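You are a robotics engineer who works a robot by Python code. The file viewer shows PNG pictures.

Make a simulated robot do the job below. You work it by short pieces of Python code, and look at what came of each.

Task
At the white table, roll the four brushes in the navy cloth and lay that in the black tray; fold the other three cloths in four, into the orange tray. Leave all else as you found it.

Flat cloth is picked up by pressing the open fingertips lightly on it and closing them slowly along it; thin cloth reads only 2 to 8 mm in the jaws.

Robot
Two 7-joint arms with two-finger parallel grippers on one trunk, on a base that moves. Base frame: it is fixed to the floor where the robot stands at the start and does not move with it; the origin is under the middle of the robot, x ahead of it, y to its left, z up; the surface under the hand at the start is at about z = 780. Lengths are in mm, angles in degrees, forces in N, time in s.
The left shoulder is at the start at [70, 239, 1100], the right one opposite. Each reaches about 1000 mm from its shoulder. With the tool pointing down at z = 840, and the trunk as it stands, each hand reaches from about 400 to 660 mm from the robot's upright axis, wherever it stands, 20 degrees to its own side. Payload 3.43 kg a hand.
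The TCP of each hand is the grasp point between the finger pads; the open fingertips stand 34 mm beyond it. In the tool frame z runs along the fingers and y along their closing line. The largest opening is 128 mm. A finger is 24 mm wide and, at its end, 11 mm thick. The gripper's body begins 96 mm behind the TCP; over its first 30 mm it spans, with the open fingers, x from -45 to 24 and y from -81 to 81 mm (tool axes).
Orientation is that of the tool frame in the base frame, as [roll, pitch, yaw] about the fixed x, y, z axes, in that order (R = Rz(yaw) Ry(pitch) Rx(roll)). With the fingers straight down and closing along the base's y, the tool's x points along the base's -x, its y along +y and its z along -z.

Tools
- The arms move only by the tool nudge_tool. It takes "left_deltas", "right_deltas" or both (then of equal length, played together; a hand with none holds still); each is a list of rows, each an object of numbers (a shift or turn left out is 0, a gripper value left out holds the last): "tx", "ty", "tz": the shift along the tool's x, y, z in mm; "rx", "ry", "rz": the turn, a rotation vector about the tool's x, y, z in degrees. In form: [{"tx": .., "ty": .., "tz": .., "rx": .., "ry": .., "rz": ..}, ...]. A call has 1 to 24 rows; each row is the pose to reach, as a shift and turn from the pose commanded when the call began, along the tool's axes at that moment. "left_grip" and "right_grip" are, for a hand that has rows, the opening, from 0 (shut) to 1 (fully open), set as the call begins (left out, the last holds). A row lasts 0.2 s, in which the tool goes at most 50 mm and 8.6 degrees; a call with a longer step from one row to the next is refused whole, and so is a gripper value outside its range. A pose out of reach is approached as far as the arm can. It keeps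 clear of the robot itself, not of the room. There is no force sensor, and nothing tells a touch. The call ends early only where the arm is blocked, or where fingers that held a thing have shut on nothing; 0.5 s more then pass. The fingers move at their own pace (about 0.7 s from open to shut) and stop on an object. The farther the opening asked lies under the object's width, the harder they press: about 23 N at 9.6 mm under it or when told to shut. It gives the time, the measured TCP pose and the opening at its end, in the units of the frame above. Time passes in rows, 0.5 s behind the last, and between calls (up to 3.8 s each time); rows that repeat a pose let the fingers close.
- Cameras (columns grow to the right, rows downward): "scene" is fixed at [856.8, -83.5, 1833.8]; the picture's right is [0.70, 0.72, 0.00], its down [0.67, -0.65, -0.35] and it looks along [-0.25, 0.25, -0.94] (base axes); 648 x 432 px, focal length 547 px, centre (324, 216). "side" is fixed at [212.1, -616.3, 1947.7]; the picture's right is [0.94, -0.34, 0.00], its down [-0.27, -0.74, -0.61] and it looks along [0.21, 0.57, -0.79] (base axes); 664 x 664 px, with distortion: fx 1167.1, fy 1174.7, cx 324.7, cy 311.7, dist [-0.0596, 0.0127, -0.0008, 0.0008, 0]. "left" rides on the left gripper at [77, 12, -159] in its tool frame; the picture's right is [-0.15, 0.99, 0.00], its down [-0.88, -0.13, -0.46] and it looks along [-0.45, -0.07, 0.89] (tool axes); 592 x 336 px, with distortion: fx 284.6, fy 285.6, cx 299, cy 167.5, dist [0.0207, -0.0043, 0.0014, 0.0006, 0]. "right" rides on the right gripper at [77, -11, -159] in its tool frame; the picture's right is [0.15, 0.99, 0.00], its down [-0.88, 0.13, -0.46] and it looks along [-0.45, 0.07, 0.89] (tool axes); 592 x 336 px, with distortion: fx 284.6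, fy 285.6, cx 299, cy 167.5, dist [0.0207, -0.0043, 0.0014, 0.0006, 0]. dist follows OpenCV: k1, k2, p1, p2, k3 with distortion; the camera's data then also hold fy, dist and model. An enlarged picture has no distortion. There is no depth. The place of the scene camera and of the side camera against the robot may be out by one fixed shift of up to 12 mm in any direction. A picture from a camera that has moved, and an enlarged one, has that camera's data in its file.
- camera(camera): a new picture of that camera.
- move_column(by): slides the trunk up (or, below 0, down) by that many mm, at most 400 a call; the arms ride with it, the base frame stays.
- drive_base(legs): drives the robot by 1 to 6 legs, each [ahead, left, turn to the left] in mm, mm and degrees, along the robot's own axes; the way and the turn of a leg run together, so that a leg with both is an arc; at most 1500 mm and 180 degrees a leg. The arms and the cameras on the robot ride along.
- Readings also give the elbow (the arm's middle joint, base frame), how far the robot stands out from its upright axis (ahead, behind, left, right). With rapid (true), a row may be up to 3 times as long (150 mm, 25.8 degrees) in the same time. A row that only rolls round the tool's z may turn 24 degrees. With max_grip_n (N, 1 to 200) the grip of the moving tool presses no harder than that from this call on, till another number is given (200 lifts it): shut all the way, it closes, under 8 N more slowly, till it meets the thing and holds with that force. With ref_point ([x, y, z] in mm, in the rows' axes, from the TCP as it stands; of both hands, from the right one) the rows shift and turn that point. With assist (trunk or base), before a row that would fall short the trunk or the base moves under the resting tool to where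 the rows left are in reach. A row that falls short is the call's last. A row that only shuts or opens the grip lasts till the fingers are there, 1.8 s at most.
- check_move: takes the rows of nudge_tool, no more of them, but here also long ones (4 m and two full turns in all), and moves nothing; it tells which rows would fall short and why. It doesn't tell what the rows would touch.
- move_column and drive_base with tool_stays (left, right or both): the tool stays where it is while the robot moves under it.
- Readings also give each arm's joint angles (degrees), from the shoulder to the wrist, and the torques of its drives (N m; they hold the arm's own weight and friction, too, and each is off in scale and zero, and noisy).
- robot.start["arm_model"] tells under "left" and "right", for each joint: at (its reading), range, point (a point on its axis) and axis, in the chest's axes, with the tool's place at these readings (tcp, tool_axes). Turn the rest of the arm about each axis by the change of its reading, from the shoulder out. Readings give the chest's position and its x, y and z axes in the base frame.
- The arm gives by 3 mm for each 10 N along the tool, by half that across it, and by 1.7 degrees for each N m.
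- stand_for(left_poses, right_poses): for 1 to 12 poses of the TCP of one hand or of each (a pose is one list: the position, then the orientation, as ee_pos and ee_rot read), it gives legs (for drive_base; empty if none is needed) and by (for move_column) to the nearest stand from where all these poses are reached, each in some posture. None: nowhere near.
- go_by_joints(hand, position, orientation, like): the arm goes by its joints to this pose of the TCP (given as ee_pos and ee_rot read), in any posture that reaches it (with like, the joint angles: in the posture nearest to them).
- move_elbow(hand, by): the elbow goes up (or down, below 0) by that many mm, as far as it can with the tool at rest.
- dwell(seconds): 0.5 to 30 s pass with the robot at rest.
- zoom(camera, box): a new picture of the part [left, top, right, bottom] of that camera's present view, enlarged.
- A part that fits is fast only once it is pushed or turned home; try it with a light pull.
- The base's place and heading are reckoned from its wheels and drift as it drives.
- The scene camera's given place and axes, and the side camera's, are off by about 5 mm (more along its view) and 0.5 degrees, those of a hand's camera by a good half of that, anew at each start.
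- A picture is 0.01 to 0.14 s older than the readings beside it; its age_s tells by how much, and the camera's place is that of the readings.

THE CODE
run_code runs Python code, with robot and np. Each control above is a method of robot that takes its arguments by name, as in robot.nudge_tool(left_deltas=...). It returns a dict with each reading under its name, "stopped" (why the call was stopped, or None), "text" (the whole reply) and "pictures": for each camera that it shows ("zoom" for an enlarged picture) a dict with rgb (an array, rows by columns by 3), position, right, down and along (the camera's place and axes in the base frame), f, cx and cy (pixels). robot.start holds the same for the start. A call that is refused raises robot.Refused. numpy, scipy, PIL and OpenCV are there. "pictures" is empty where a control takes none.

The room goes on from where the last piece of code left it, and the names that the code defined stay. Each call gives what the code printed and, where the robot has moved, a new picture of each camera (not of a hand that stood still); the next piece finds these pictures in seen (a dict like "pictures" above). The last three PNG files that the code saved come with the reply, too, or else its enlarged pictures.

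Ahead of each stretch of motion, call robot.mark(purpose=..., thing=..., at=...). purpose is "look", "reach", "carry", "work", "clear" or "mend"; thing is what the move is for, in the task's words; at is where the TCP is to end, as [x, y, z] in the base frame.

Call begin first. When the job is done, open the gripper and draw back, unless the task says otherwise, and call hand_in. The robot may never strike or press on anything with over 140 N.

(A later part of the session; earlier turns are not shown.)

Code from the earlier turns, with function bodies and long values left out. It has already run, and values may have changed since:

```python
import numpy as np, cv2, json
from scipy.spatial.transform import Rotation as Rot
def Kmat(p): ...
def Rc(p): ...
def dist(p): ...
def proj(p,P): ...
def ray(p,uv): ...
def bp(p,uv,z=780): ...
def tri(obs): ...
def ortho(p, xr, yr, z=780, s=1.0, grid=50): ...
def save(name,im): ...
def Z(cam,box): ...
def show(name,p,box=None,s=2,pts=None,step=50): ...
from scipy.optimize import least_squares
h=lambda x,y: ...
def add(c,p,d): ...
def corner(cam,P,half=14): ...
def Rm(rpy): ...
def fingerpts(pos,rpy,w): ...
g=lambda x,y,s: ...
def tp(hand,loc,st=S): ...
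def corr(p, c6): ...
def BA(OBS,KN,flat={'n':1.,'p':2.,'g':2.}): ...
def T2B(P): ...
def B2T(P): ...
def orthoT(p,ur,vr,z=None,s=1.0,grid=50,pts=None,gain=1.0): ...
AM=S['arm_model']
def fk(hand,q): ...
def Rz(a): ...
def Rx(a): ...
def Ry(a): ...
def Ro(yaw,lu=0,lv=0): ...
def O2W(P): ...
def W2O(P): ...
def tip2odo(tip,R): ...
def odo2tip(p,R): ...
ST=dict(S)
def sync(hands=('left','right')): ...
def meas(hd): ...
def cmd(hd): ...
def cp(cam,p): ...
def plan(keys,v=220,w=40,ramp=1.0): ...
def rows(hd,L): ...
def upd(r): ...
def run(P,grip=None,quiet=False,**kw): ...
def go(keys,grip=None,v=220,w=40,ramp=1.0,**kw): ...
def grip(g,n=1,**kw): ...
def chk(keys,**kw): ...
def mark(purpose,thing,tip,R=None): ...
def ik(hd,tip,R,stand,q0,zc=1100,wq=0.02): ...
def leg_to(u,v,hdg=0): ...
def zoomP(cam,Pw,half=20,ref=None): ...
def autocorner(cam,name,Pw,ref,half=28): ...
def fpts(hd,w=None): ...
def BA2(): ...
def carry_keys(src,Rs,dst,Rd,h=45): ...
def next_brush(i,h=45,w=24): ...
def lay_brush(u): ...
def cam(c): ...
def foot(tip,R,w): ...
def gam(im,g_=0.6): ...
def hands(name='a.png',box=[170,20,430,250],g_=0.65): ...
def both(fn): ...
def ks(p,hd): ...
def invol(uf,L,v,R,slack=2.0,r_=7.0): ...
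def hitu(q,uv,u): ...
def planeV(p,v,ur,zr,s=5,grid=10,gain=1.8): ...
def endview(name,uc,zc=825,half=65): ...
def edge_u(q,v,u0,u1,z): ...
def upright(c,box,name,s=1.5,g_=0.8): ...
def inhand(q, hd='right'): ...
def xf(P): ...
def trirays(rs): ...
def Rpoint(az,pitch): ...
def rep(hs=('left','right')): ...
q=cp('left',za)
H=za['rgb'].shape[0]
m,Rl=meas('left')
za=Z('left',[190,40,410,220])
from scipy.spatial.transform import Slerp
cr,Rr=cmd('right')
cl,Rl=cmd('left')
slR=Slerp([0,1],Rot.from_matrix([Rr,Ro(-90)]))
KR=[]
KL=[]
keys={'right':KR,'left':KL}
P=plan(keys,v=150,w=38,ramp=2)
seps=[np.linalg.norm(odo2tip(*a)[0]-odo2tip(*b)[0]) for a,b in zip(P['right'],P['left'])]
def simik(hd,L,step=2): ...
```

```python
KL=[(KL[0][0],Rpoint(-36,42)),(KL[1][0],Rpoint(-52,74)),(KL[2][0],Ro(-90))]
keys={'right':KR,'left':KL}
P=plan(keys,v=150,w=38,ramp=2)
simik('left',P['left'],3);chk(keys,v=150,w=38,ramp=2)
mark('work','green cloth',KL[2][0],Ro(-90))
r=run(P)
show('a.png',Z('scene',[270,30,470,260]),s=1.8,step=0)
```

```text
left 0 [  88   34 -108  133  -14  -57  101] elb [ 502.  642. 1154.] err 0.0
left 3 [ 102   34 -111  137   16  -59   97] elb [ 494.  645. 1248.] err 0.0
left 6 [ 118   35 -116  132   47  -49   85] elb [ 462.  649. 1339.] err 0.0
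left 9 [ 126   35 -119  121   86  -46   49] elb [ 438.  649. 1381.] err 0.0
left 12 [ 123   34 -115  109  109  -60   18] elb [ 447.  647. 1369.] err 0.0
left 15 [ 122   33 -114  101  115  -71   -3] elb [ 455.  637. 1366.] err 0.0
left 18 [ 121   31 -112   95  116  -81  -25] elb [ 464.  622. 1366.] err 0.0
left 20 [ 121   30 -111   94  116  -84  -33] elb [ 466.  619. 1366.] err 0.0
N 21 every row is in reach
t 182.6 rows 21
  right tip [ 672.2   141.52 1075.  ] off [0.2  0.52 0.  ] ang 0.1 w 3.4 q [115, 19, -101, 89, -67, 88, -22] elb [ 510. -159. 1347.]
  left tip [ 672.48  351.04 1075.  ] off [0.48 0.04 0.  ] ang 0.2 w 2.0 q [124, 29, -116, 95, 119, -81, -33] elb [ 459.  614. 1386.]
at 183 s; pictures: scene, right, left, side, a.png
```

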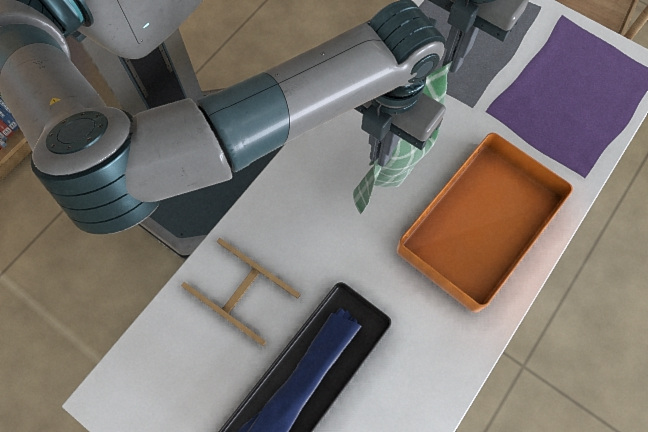

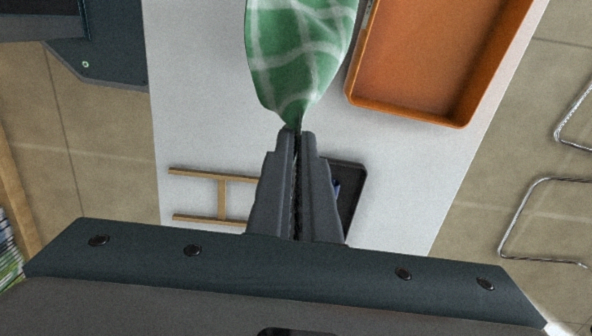

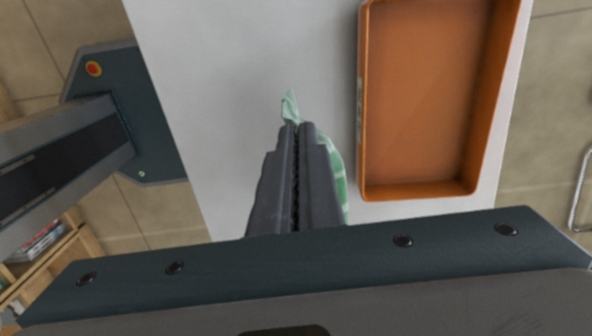

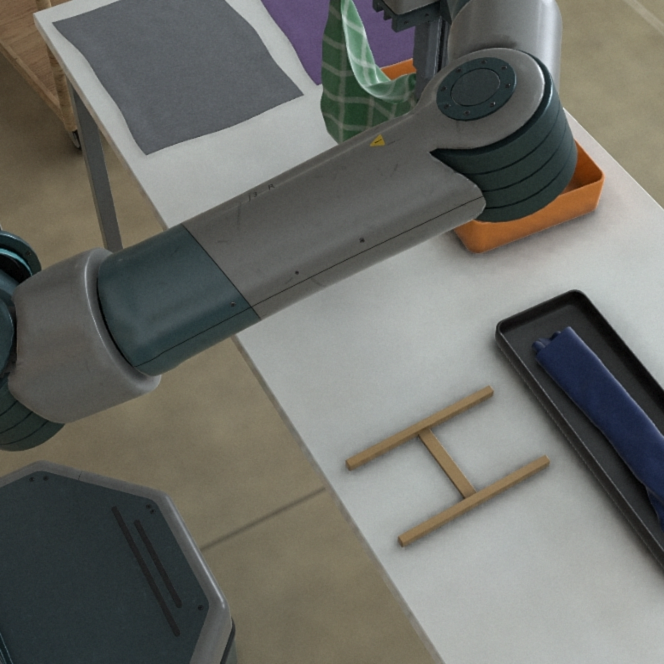

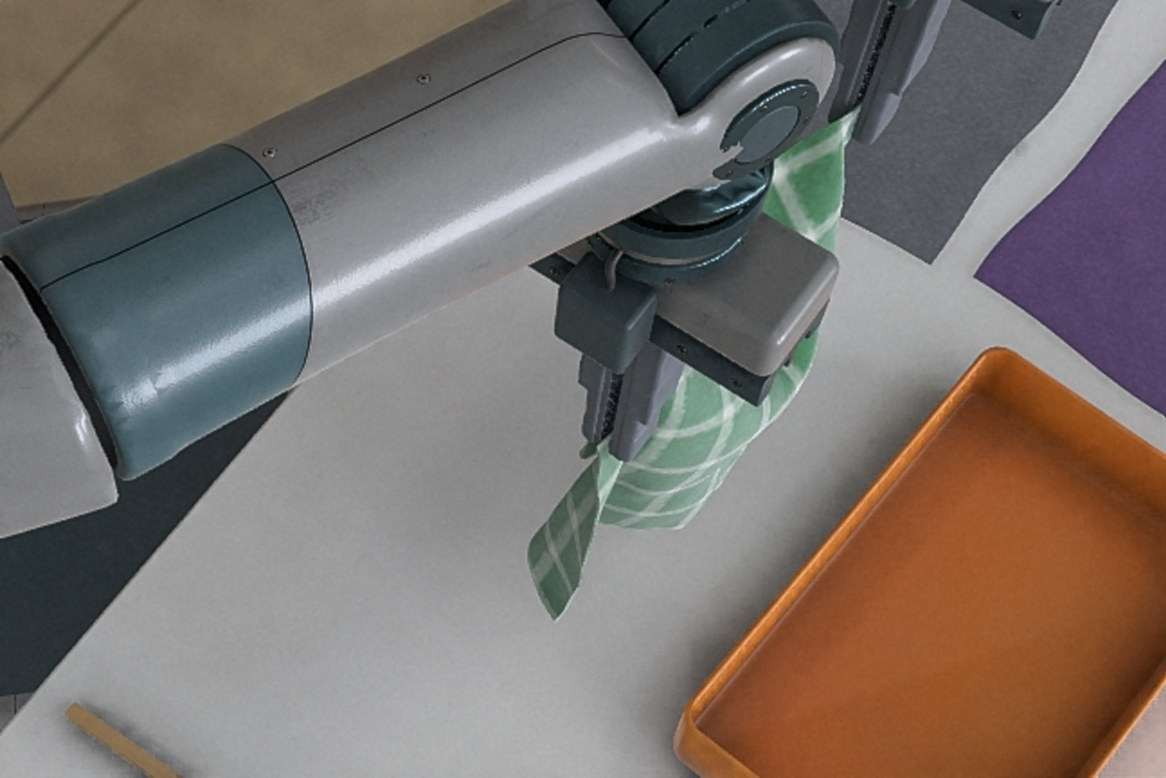

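```python
zs=Z('side',[300,0,460,160]);q=cp('side',zs)
def planeU(p,u,vr,zr,s=3,grid=20,gain=1.3):
    vs=vr[1]-np.arange(int((vr[1]-vr[0])*s))/s;zs_=zr[1]-np.arange(int((zr[1]-zr[0])*s))/s
    Zz,V=np.meshgrid(zs_,vs,indexing='ij')
    uv=proj(p,T2B(np.stack([np.full_like(V,u),V,Zz],-1).reshape(-1,3))).reshape(V.shape+(2,)).astype(np.float32)
    im=gam(cv2.remap(np.ascontiguousarray(p['rgb']),uv[...,0],uv[...,1],cv2.INTER_CUBIC),1/gain)
    for v in range(int(np.ceil(vr[0]/grid))*grid,int(vr[1]),grid): cv2.putText(im,str(v),(int((vr[1]-v)*s),10),0,.35,(255,0,0),1,cv2.LINE_AA)
    for z in range(int(np.ceil(zr[0]/grid))*grid,int(zr[1]),grid): cv2.putText(im,str(z),(2,int((zr[1]-z)*s)),0,.35,(255,0,0),1,cv2.LINE_AA)
    return im
show('a.png',zs,s=1.2,step=0,pts=proj(q,np.r_[fpts('left'),fpts('right')]))
save('b.png',np.hstack([Z('left',[200,60,400,240])['rgb'],Z('right',[200,0,400,180])['rgb']]))
save('c.png',planeU(q,672,(100,400),(800,1120)))
```

```text
at 183 s; pictures: a.png, b.png, c.png
```

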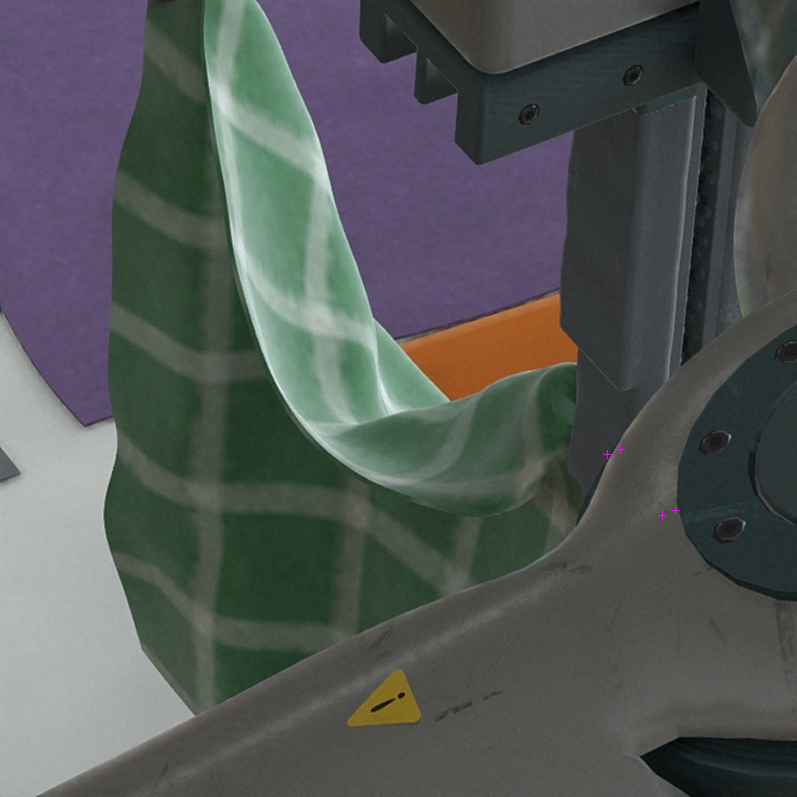

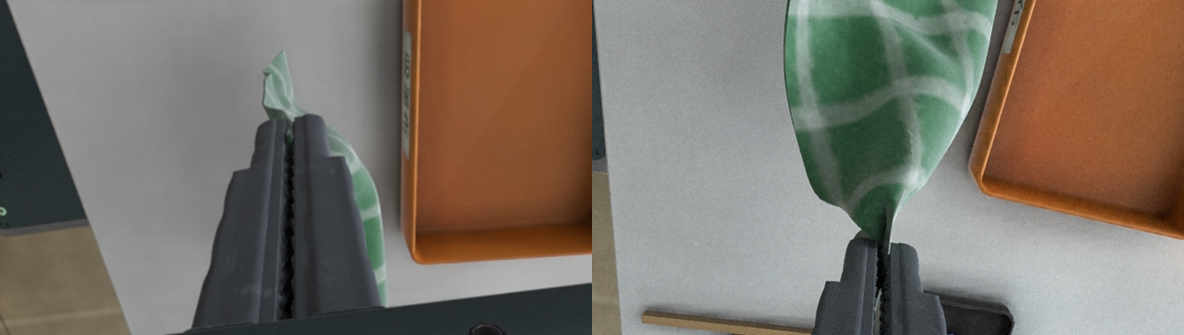

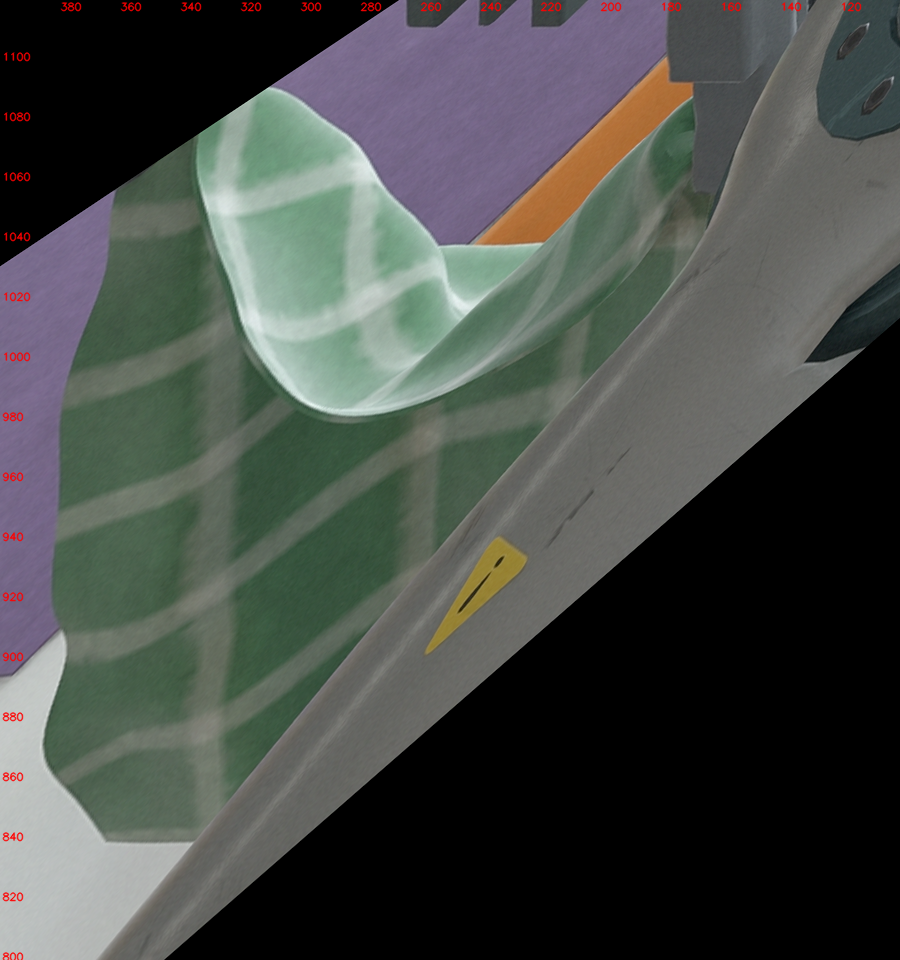

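```python
RV=Ro(-90)
path=[(725,1045),(738,1018),(715,1000),(660,955),(590,880),(525,815),(488,790),(476,786)]
KL=[];KR=[]
for i,(u,z) in enumerate(path):
    f=i/(len(path)-1)
    KL.append(((u,354,z),Ro(-90,-24*min(1,f*1.6)),170 if i<6 else 80))
    oz=-16*(1-f**2) if i<6 else (-3 if i==6 else -6.3)
    KR.append(((u+13*f**2,138,z+oz),RV,170 if i<6 else 80))
print([np.round(k[0],1) for k in KR])
keys={'right':KR,'left':KL}
P=plan(keys,ramp=1.5);simik('left',P['left'],5);simik('right',P['right'],5);chk(keys,ramp=1.5)
mark('work','green cloth',KR[-1][0],RV)
r=run(P)
zs=Z('scene',[265,70,465,260]);show('a.png',zs,s=1.8,step=0)
save('b.png',orthoT(cp('scene',zs),(420,760),(70,430),z=783,s=2.5,grid=50))
```

```text
[array([ 725.,  138., 1029.]), array([ 738.3,  138. , 1002.3]), array([716.1, 138. , 985.3]), array([662.4, 138. , 941.9]), array([594.2, 138. , 869.2]), array([531.6, 138. , 807.2]), array([497.6, 138. , 787. ]), array([489. , 138. , 779.7])]
left 0 [ 123   29 -116   92  118  -81  -35] elb [ 465.  609. 1380.] err 0.0
left 5 [ 120   32 -122  109   96  -64  -18] elb [ 467.  633. 1351.] err 0.0
left 10 [ 109   34 -126  135   59  -66   19] elb [ 484.  649. 1285.] err 0.0
left 15 [  91   33 -123  142   44  -80   28] elb [ 503.  643. 1167.] err 18.0
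left 17 [  81   36 -113  142   45  -88   23] elb [ 488.  656. 1108.] err 27.1
right 0 [ 113   18 -101   87  -68   88  -24] elb [ 514. -154. 1340.] err 0.0
right 5 [ 106   19 -106   89  -75   80  -23] elb [ 532. -156. 1285.] err 0.0
right 10 [ 100   21 -111  111  -87   70   -3] elb [ 535. -177. 1241.] err 0.0
right 15 [  94   20 -116  122 -100   67   13] elb [ 542. -170. 1195.] err 0.0
right 17 [  93   20 -117  124 -103   67   16] elb [ 543. -167. 1186.] err 0.0
N 18 left hand would fall short: row 15, 16, 17, 18 (row 15: joint 4 at its end (1 is at the shoulder); short by 9.0 mm and 0.0 degrees; the last pose is in reach with the trunk moved by 50.0 mm; with assist the robot looks for a place from which the rows are in reach)
t 187.2 rows 18
  right tip [514.08 138.67 796.8 ] off [25.08  0.67 17.1 ] ang 0.2 w 3.4 q [96, 20, -116, 122, -99, 67, 12] elb [ 541. -169. 1206.]
  left tip [514.11 354.49 804.47] off [38.11  0.49 18.47] ang 0.5 w 2.0 q [96, 33, -127, 144, 42, -79, 31] elb [ 502.  643. 1197.]
at 187 s; pictures: scene, right, left, side, a.png, b.png
```

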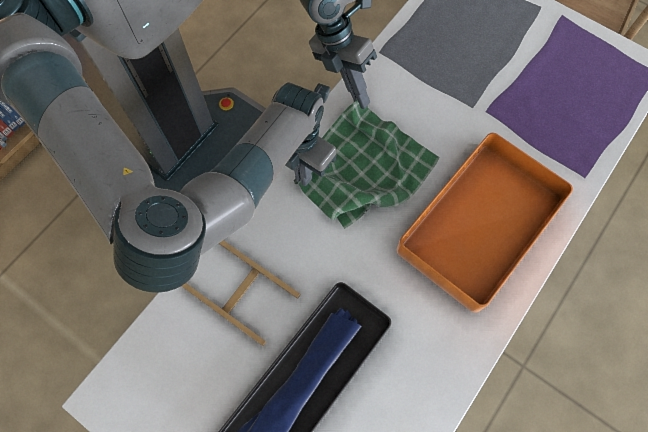

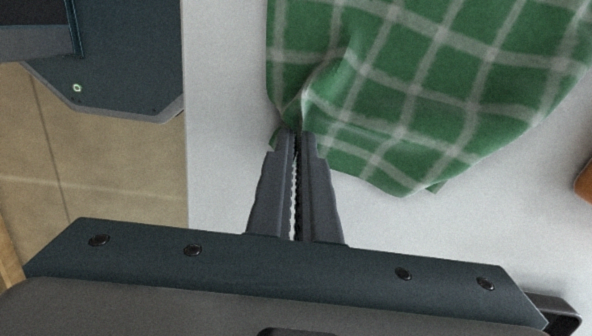

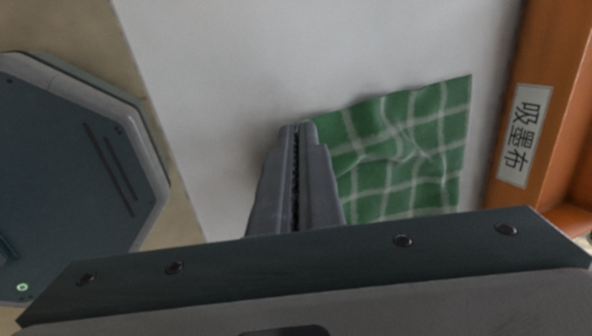

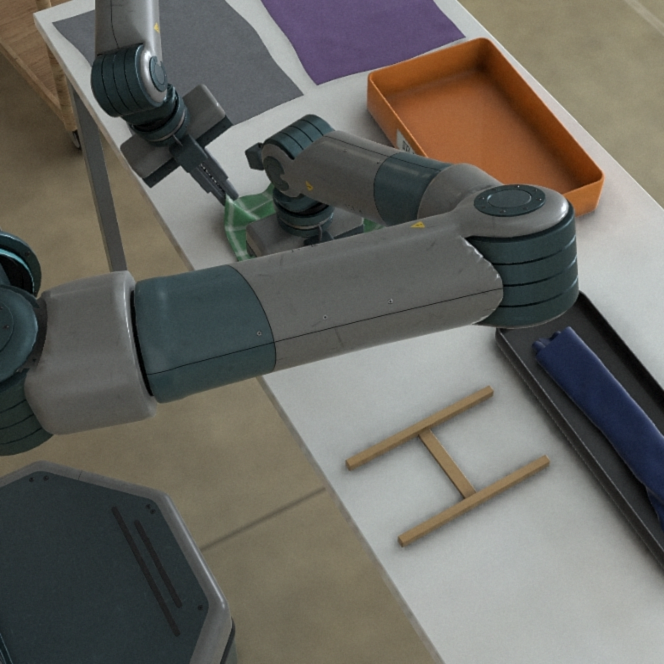

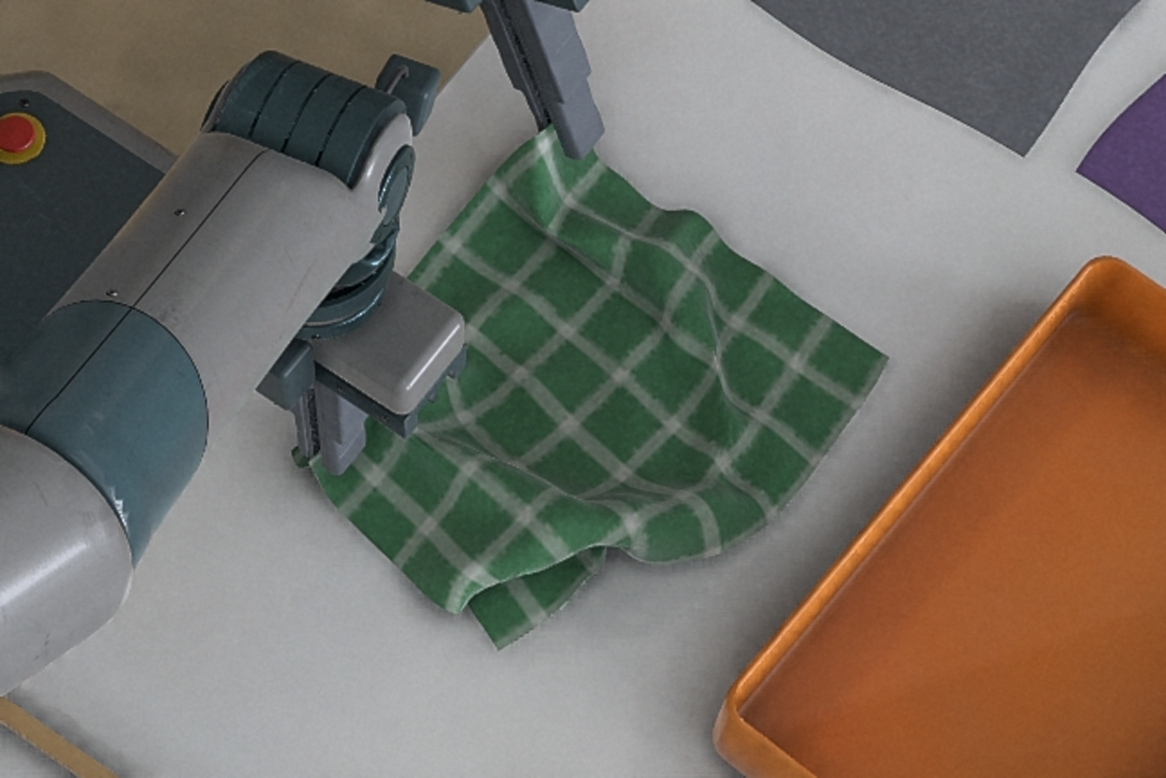

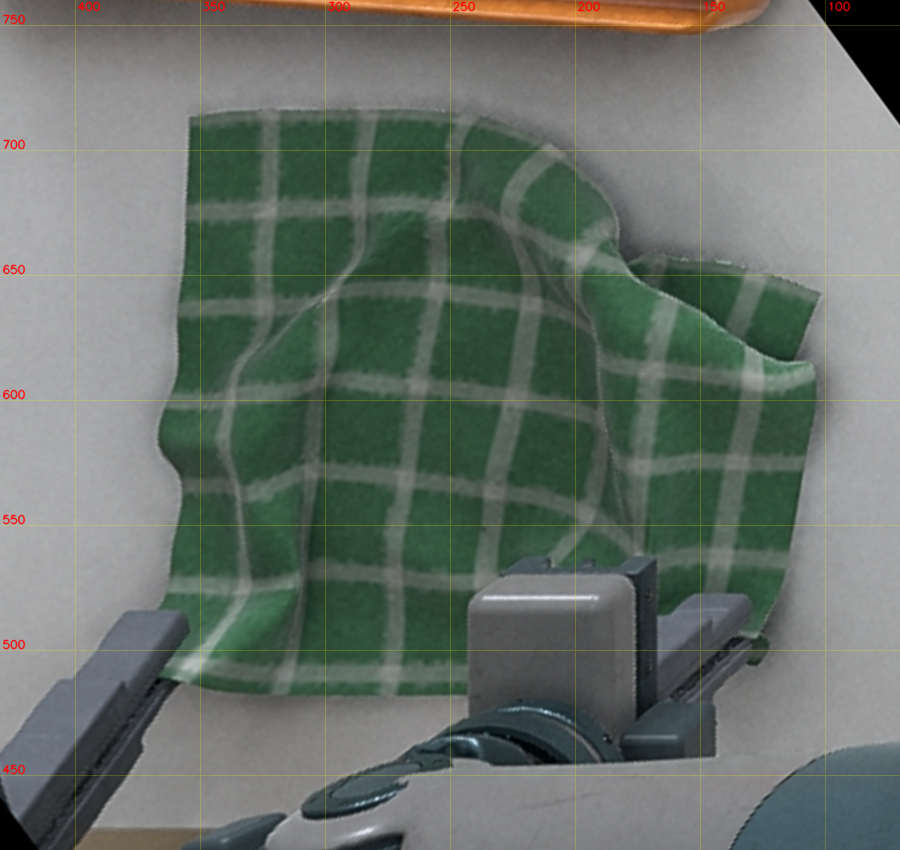

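```python
sync()
rep()
import inspect
```

```text
left tip [514.11 354.49 804.47] off [0. 0. 0.] ang 0.0 w 2.0 q [96, 33, -127, 144, 42, -79, 31] elb [ 502.  643. 1197.]
  right tip [514.08 138.67 796.8 ] off [0. 0. 0.] ang 0.0 w 3.4 q [96, 20, -116, 122, -99, 67, 12] elb [ 541. -169. 1206.]
at 187 s; pictures: none, as the robot has not moved
```

```python
sc=cam('scene');sd=cam('side')
save('a.png',np.hstack([orthoT(sc,(420,1040),(-50,500),s=1.3,gain=1.3),orthoT(sd,(420,1040),(-50,500),s=1.3,gain=1.3)]))
save('b.png',np.hstack([sd['rgb'],np.pad(sc['rgb'],((0,232),(0,0),(0,0)))]))
l=cam('left');r=cam('right')
save('c.png',np.hstack([gam(l['rgb'],0.7),gam(r['rgb'],0.7)]))
```

```text
at 187 s; pictures: a.png, b.png, c.png
```

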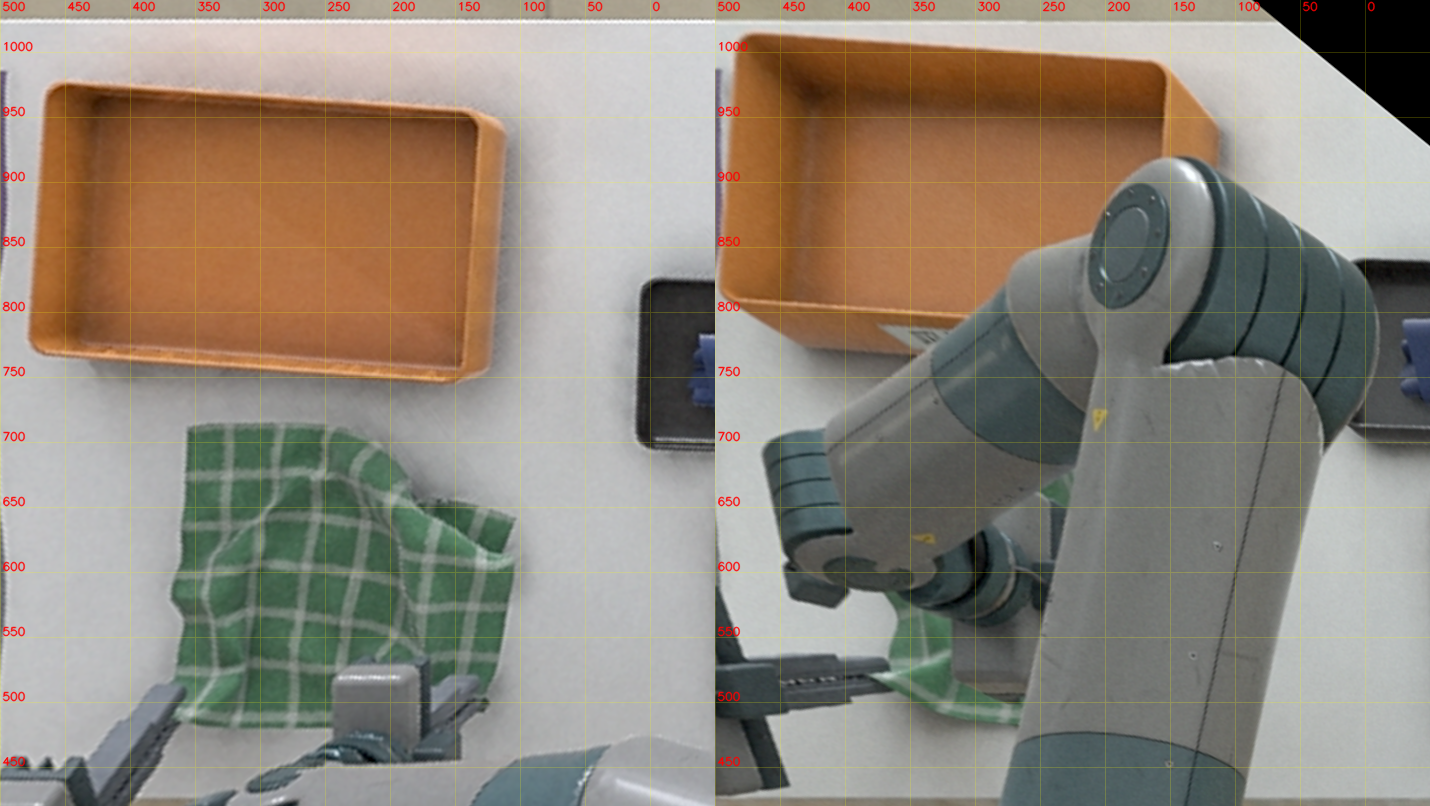

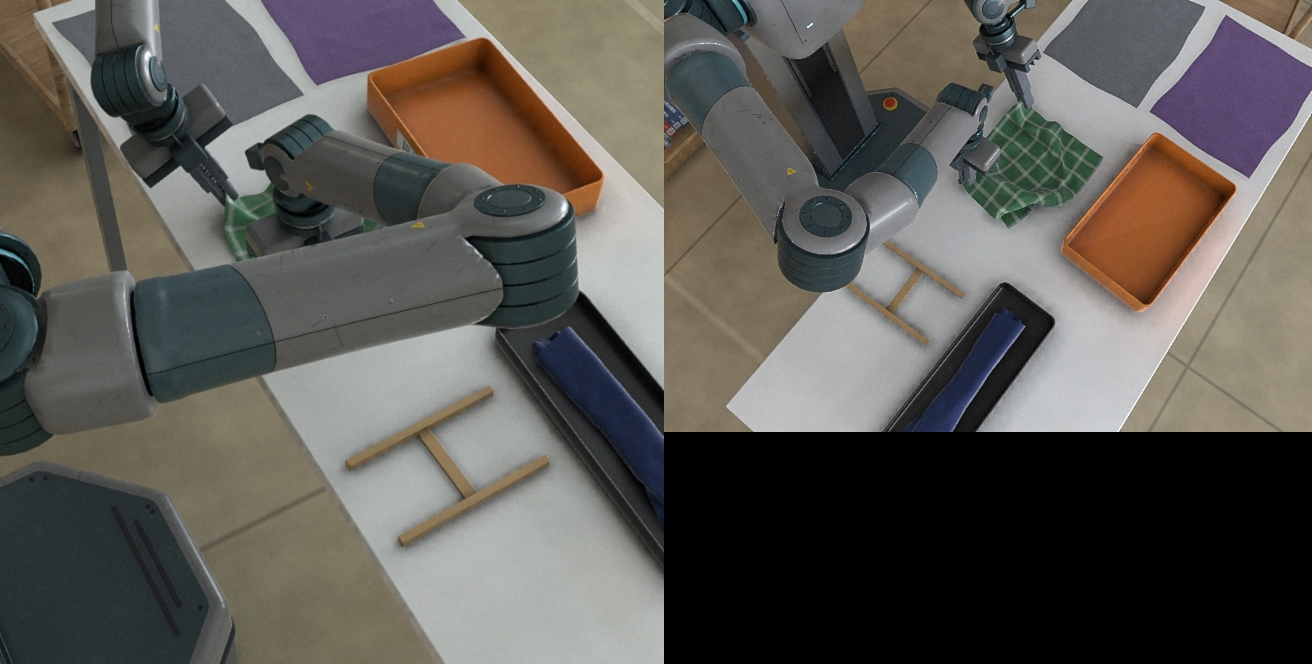

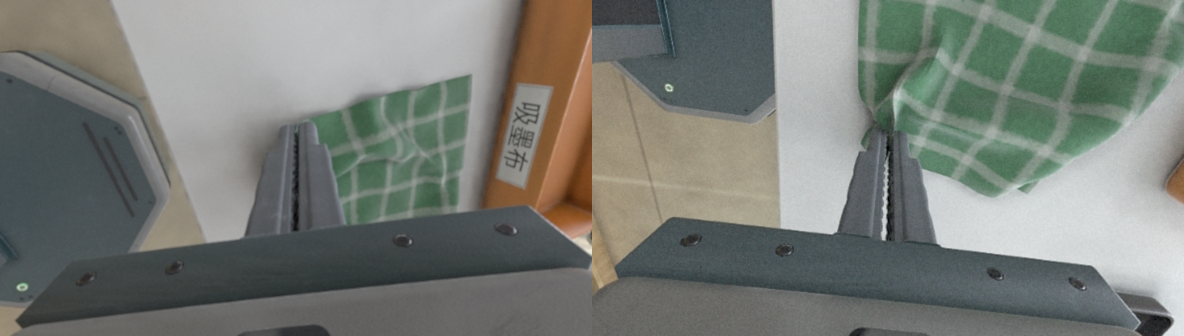

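```python
z=Z('scene',[280,90,460,240]);save('a.png',gam(z['rgb'],0.8))
z1=Z('right',[220,0,592,230]);save('b.png',gam(z1['rgb'],0.8))
z2=Z('left',[240,50,500,240]);save('c.png',gam(z2['rgb'],0.8))
print(z['rgb'].shape,z1['rgb'].shape)
```

```text
(432, 648, 3) (335, 592, 3)
at 187 s; pictures: a.png, b.png, c.png
```

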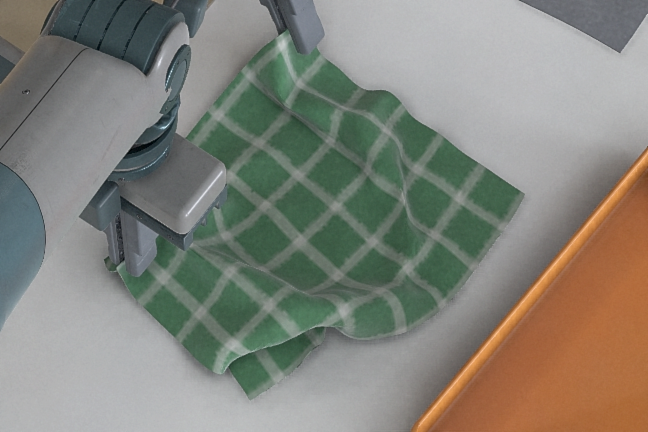

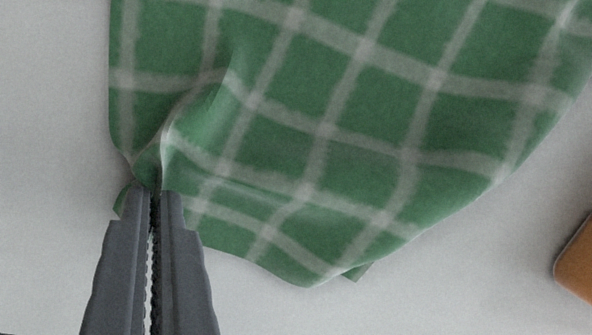

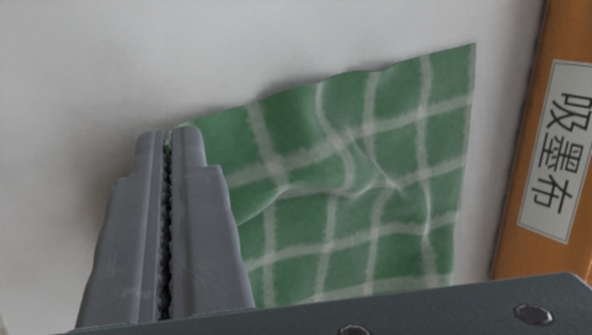

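```python
def okrows(keys,**kw):
    P=plan(keys,**kw);N=len(next(iter(P.values())));idx=np.unique(np.round(np.linspace(0,N-1,min(N,24))).astype(int))
    r=robot.check_move(**{hd+'_deltas':rows(hd,[P[hd][i] for i in idx]) for hd in P})
    return r,P
keys={'right':[((503,138,790),Ro(-90)),((499,138,779.9),Ro(-90),40)],
      'left':[((494,354.5,795),Ro(-90,lu=-5)),((487,354.5,785),Ro(-90),40)]}
r,P=okrows(keys,v=80)
print({k:v for k,v in r.items() if k not in('pictures',)})
simik('left',P['left']);simik('right',P['right'])
```

```text
{'stopped': None, 'text': 'every row is in reach', 'every row is in reach': ''}
left 0 [  97   34 -126  142   48  -74   27] elb [ 499.  648. 1206.] err 0.3
left 2 [  99   35 -124  134   69  -65   13] elb [ 494.  654. 1219.] err 0.0
left 4 [  98   35 -125  131   75  -63    8] elb [ 495.  653. 1214.] err 0.0
right 0 [  95   20 -116  121  -99   67   11] elb [ 541. -169. 1205.] err 0.0
right 2 [  95   20 -117  122 -100   66   13] elb [ 542. -168. 1200.] err 0.0
right 4 [  94   20 -117  122 -101   66   14] elb [ 542. -166. 1192.] err 0.0
at 187 s; pictures: scene, side
```

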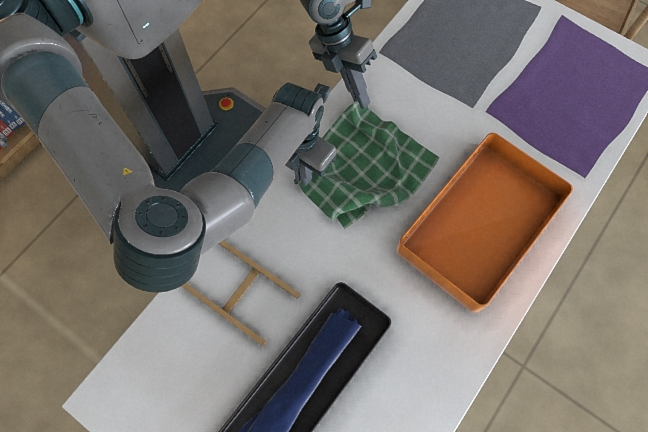

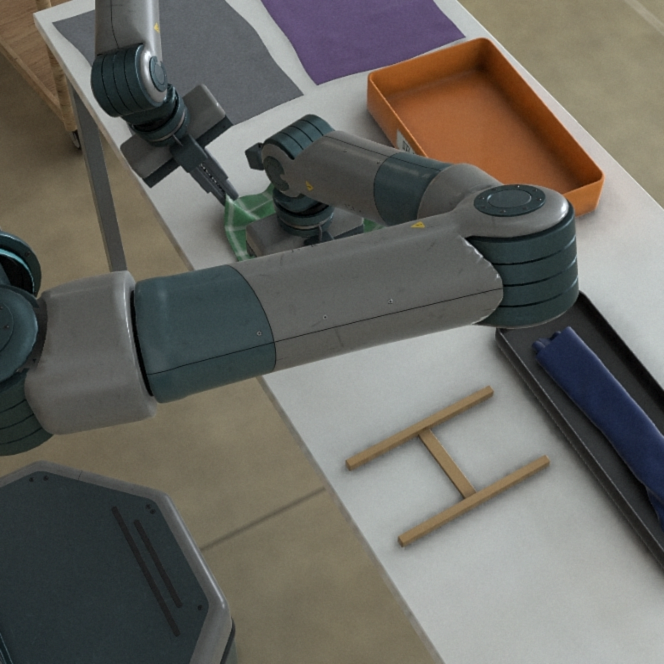

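```python
def GO(keys,grip=None,v=220,w=40,ramp=1.0,**kw):
    r,P=okrows(keys,v=v,w=w,ramp=ramp)
    if 'every row is in reach' not in r['text']:
        print(r['text']);raise RuntimeError('not reachable')
    r=run(P,grip,**kw)
    for hd in P:
        e=np.linalg.norm(meas(hd)[0]-cmd(hd)[0])
        if e>8:
            print('WARNING far from cmd',hd,e,r['text']);raise RuntimeError('short')
    return r
mark('work','green cloth',(499,138,780),Ro(-90))
GO(keys,v=80)
grip({'right':58})
z=Z('scene',[280,90,460,240]);save('a.png',gam(z['rgb'],0.8))
l=cam('left');r=cam('right')
save('c.png',np.hstack([gam(l['rgb'],0.7),gam(r['rgb'],0.7)]))
sc=cam('scene');save('b.png',orthoT(sc,(420,800),(50,420),s=2,gain=1.3))
```

```text
t 189.0 rows 5
  right tip [499.59 137.96 782.  ] off [ 0.59 -0.04  2.1 ] ang 0.3 w 3.5 q [94, 20, -117, 123, -102, 67, 15] elb [ 542. -168. 1193.]
  left tip [487.22 354.44 785.  ] off [ 0.22 -0.06  0.  ] ang 0.3 w 2.0 q [100, 34, -126, 132, 74, -62, 9] elb [ 496.  649. 1222.]
t 189.7 rows 1
  right tip [499.44 138.1  781.8 ] off [0.44 0.1  1.9 ] ang 0.0 w 57.4 q [94, 20, -117, 123, -102, 67, 15] elb [ 542. -167. 1193.]
at 190 s; pictures: scene, right, left, side, a.png, c.png, b.png
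```

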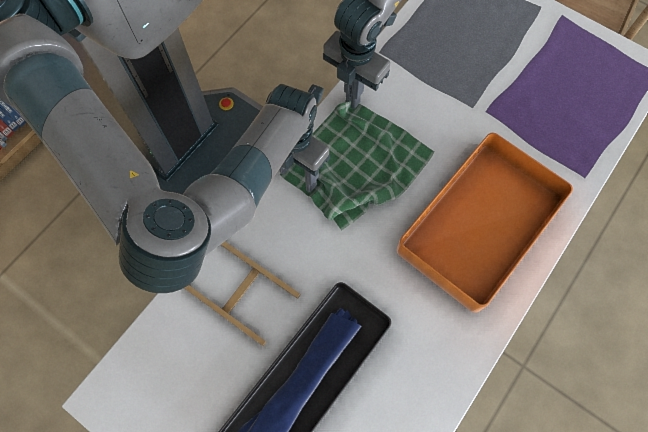

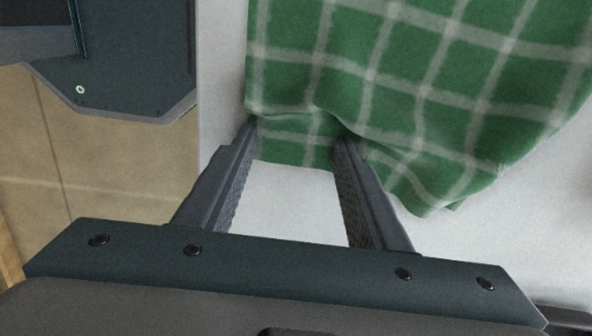

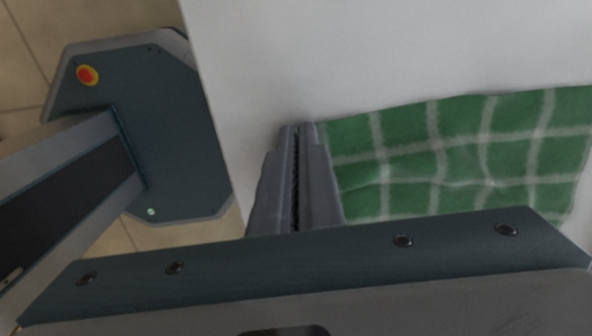

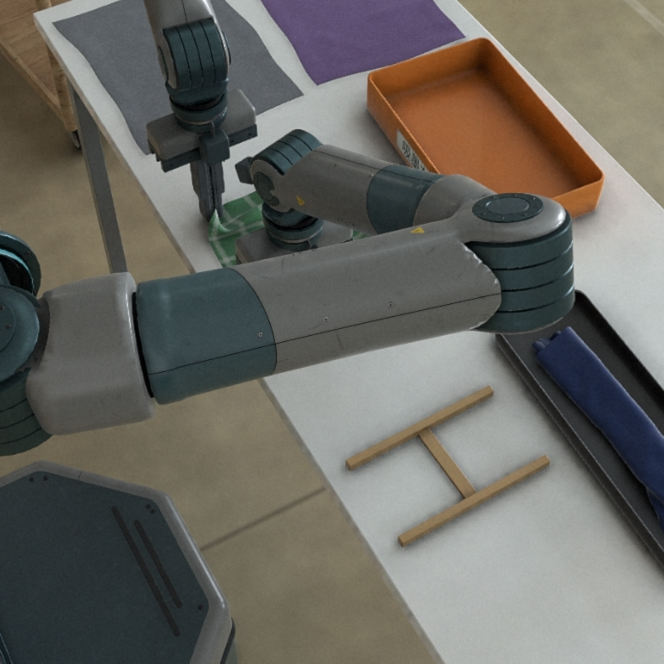

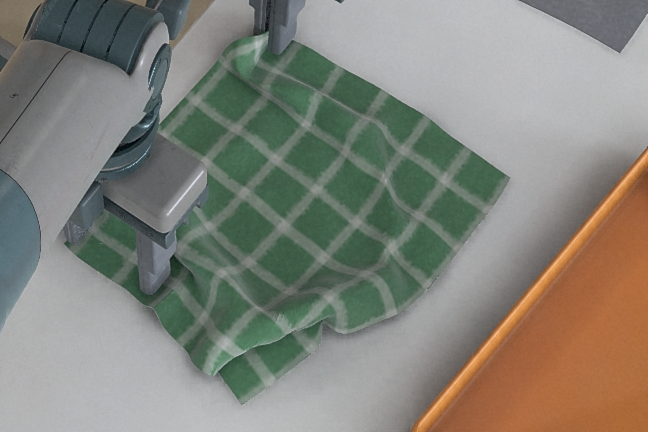

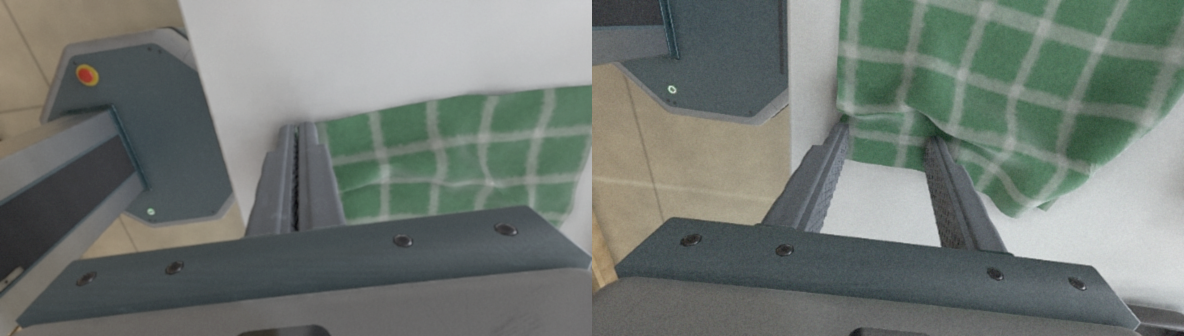

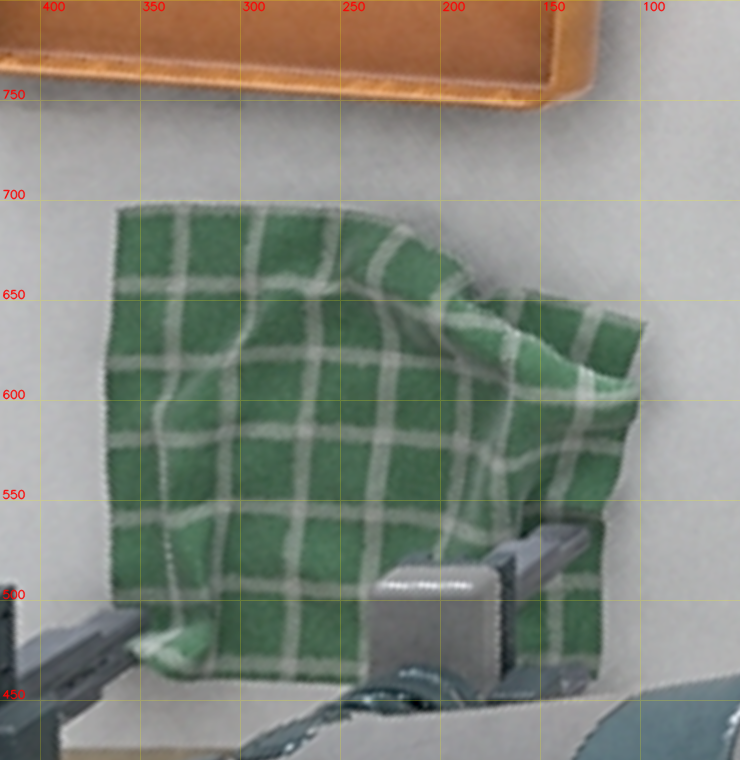

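```python
R=Ro(-90)
mark('reach','green cloth',(603,126,780),R)
GO({'right':[((503,137,806),R,120),((550,131,828),R),((600,126,812),R),((603,126,797),R,80)]},v=200)
z=Z('scene',[280,90,460,240]);save('a.png',gam(z['rgb'],0.8))
r=cam('right');
ft=foot((603,126,780),R,57.4)
save('b.png',gam(show(None,r,[150,0,500,250],s=2.5,pts=proj(r,T2B(np.array(ft)))),0.7))
sc=cam('scene');save('c.png',orthoT(sc,(420,800),(50,420),s=2,gain=1.3,pts=ft))
```

```text
t 191.5 rows 6
  right tip [603.6  125.88 797.  ] off [ 0.6  -0.12  0.  ] ang 0.2 w 57.8 q [96, 21, -115, 107, -92, 66, -5] elb [ 538. -177. 1206.]
at 192 s; pictures: scene, right, side, a.png, b.png, c.png
```

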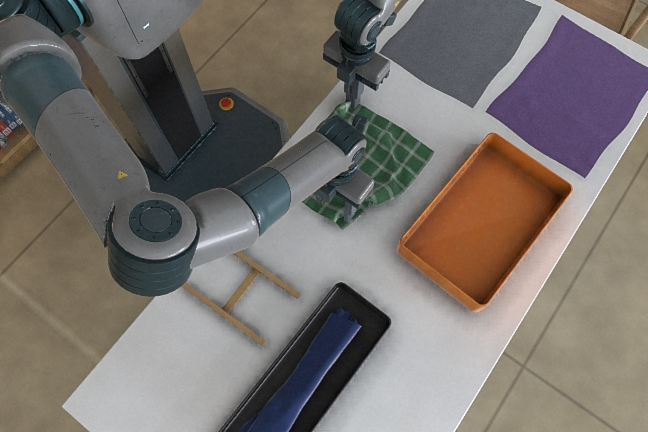

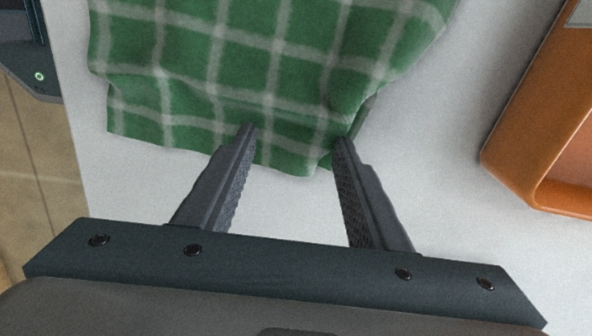

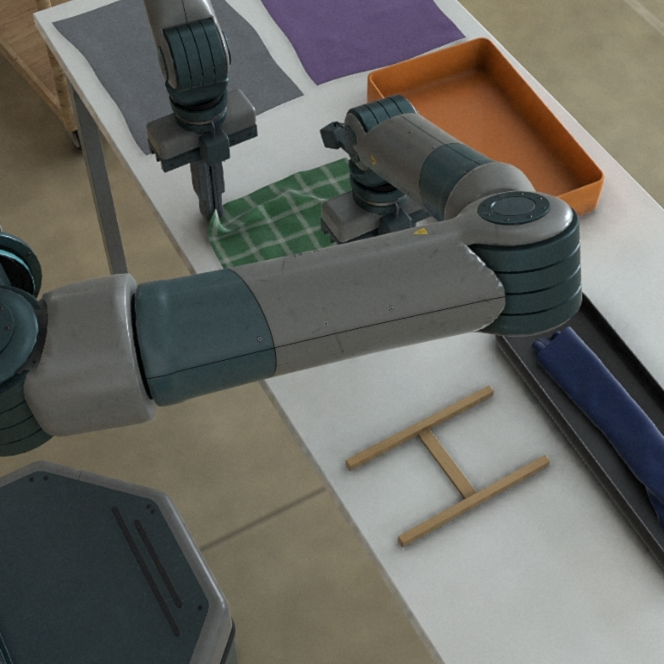

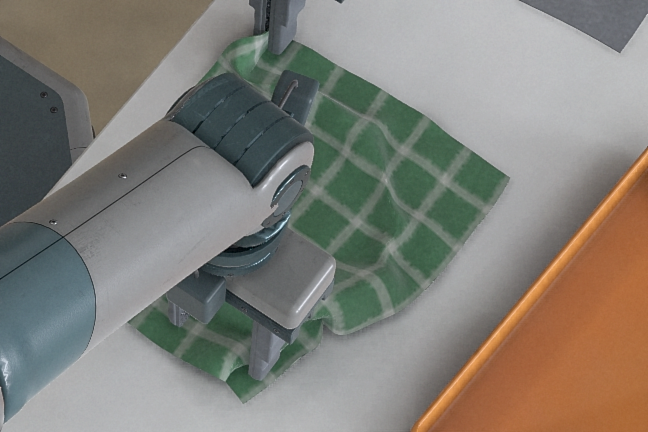

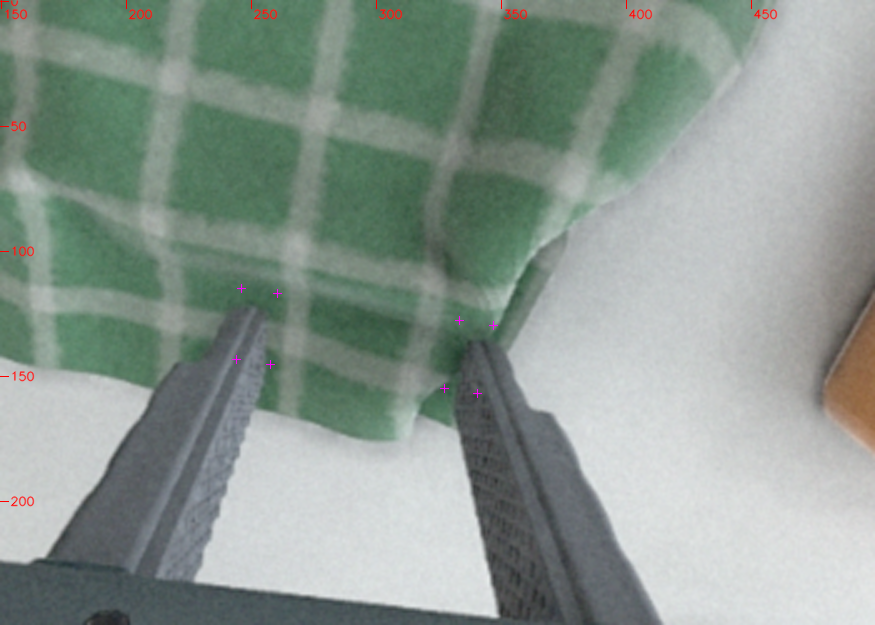

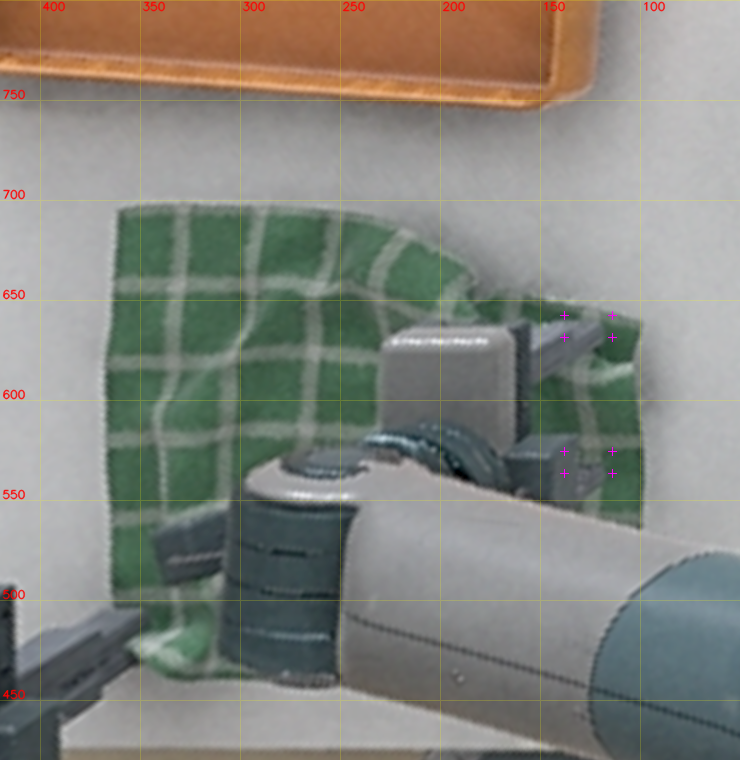

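```python
z=cp('scene',Z('scene',[315,180,387,232]))
save('a.png',gam(z['rgb'],0.8))
save('b.png',orthoT(z,(560,690),(70,200),s=5,grid=10,gain=1.3,z=781))
z2=cp('right',Z('right',[270,80,410,200]));save('c.png',gam(z2['rgb'],0.7))
```

```text
at 192 s; pictures: a.png, b.png, c.png
```

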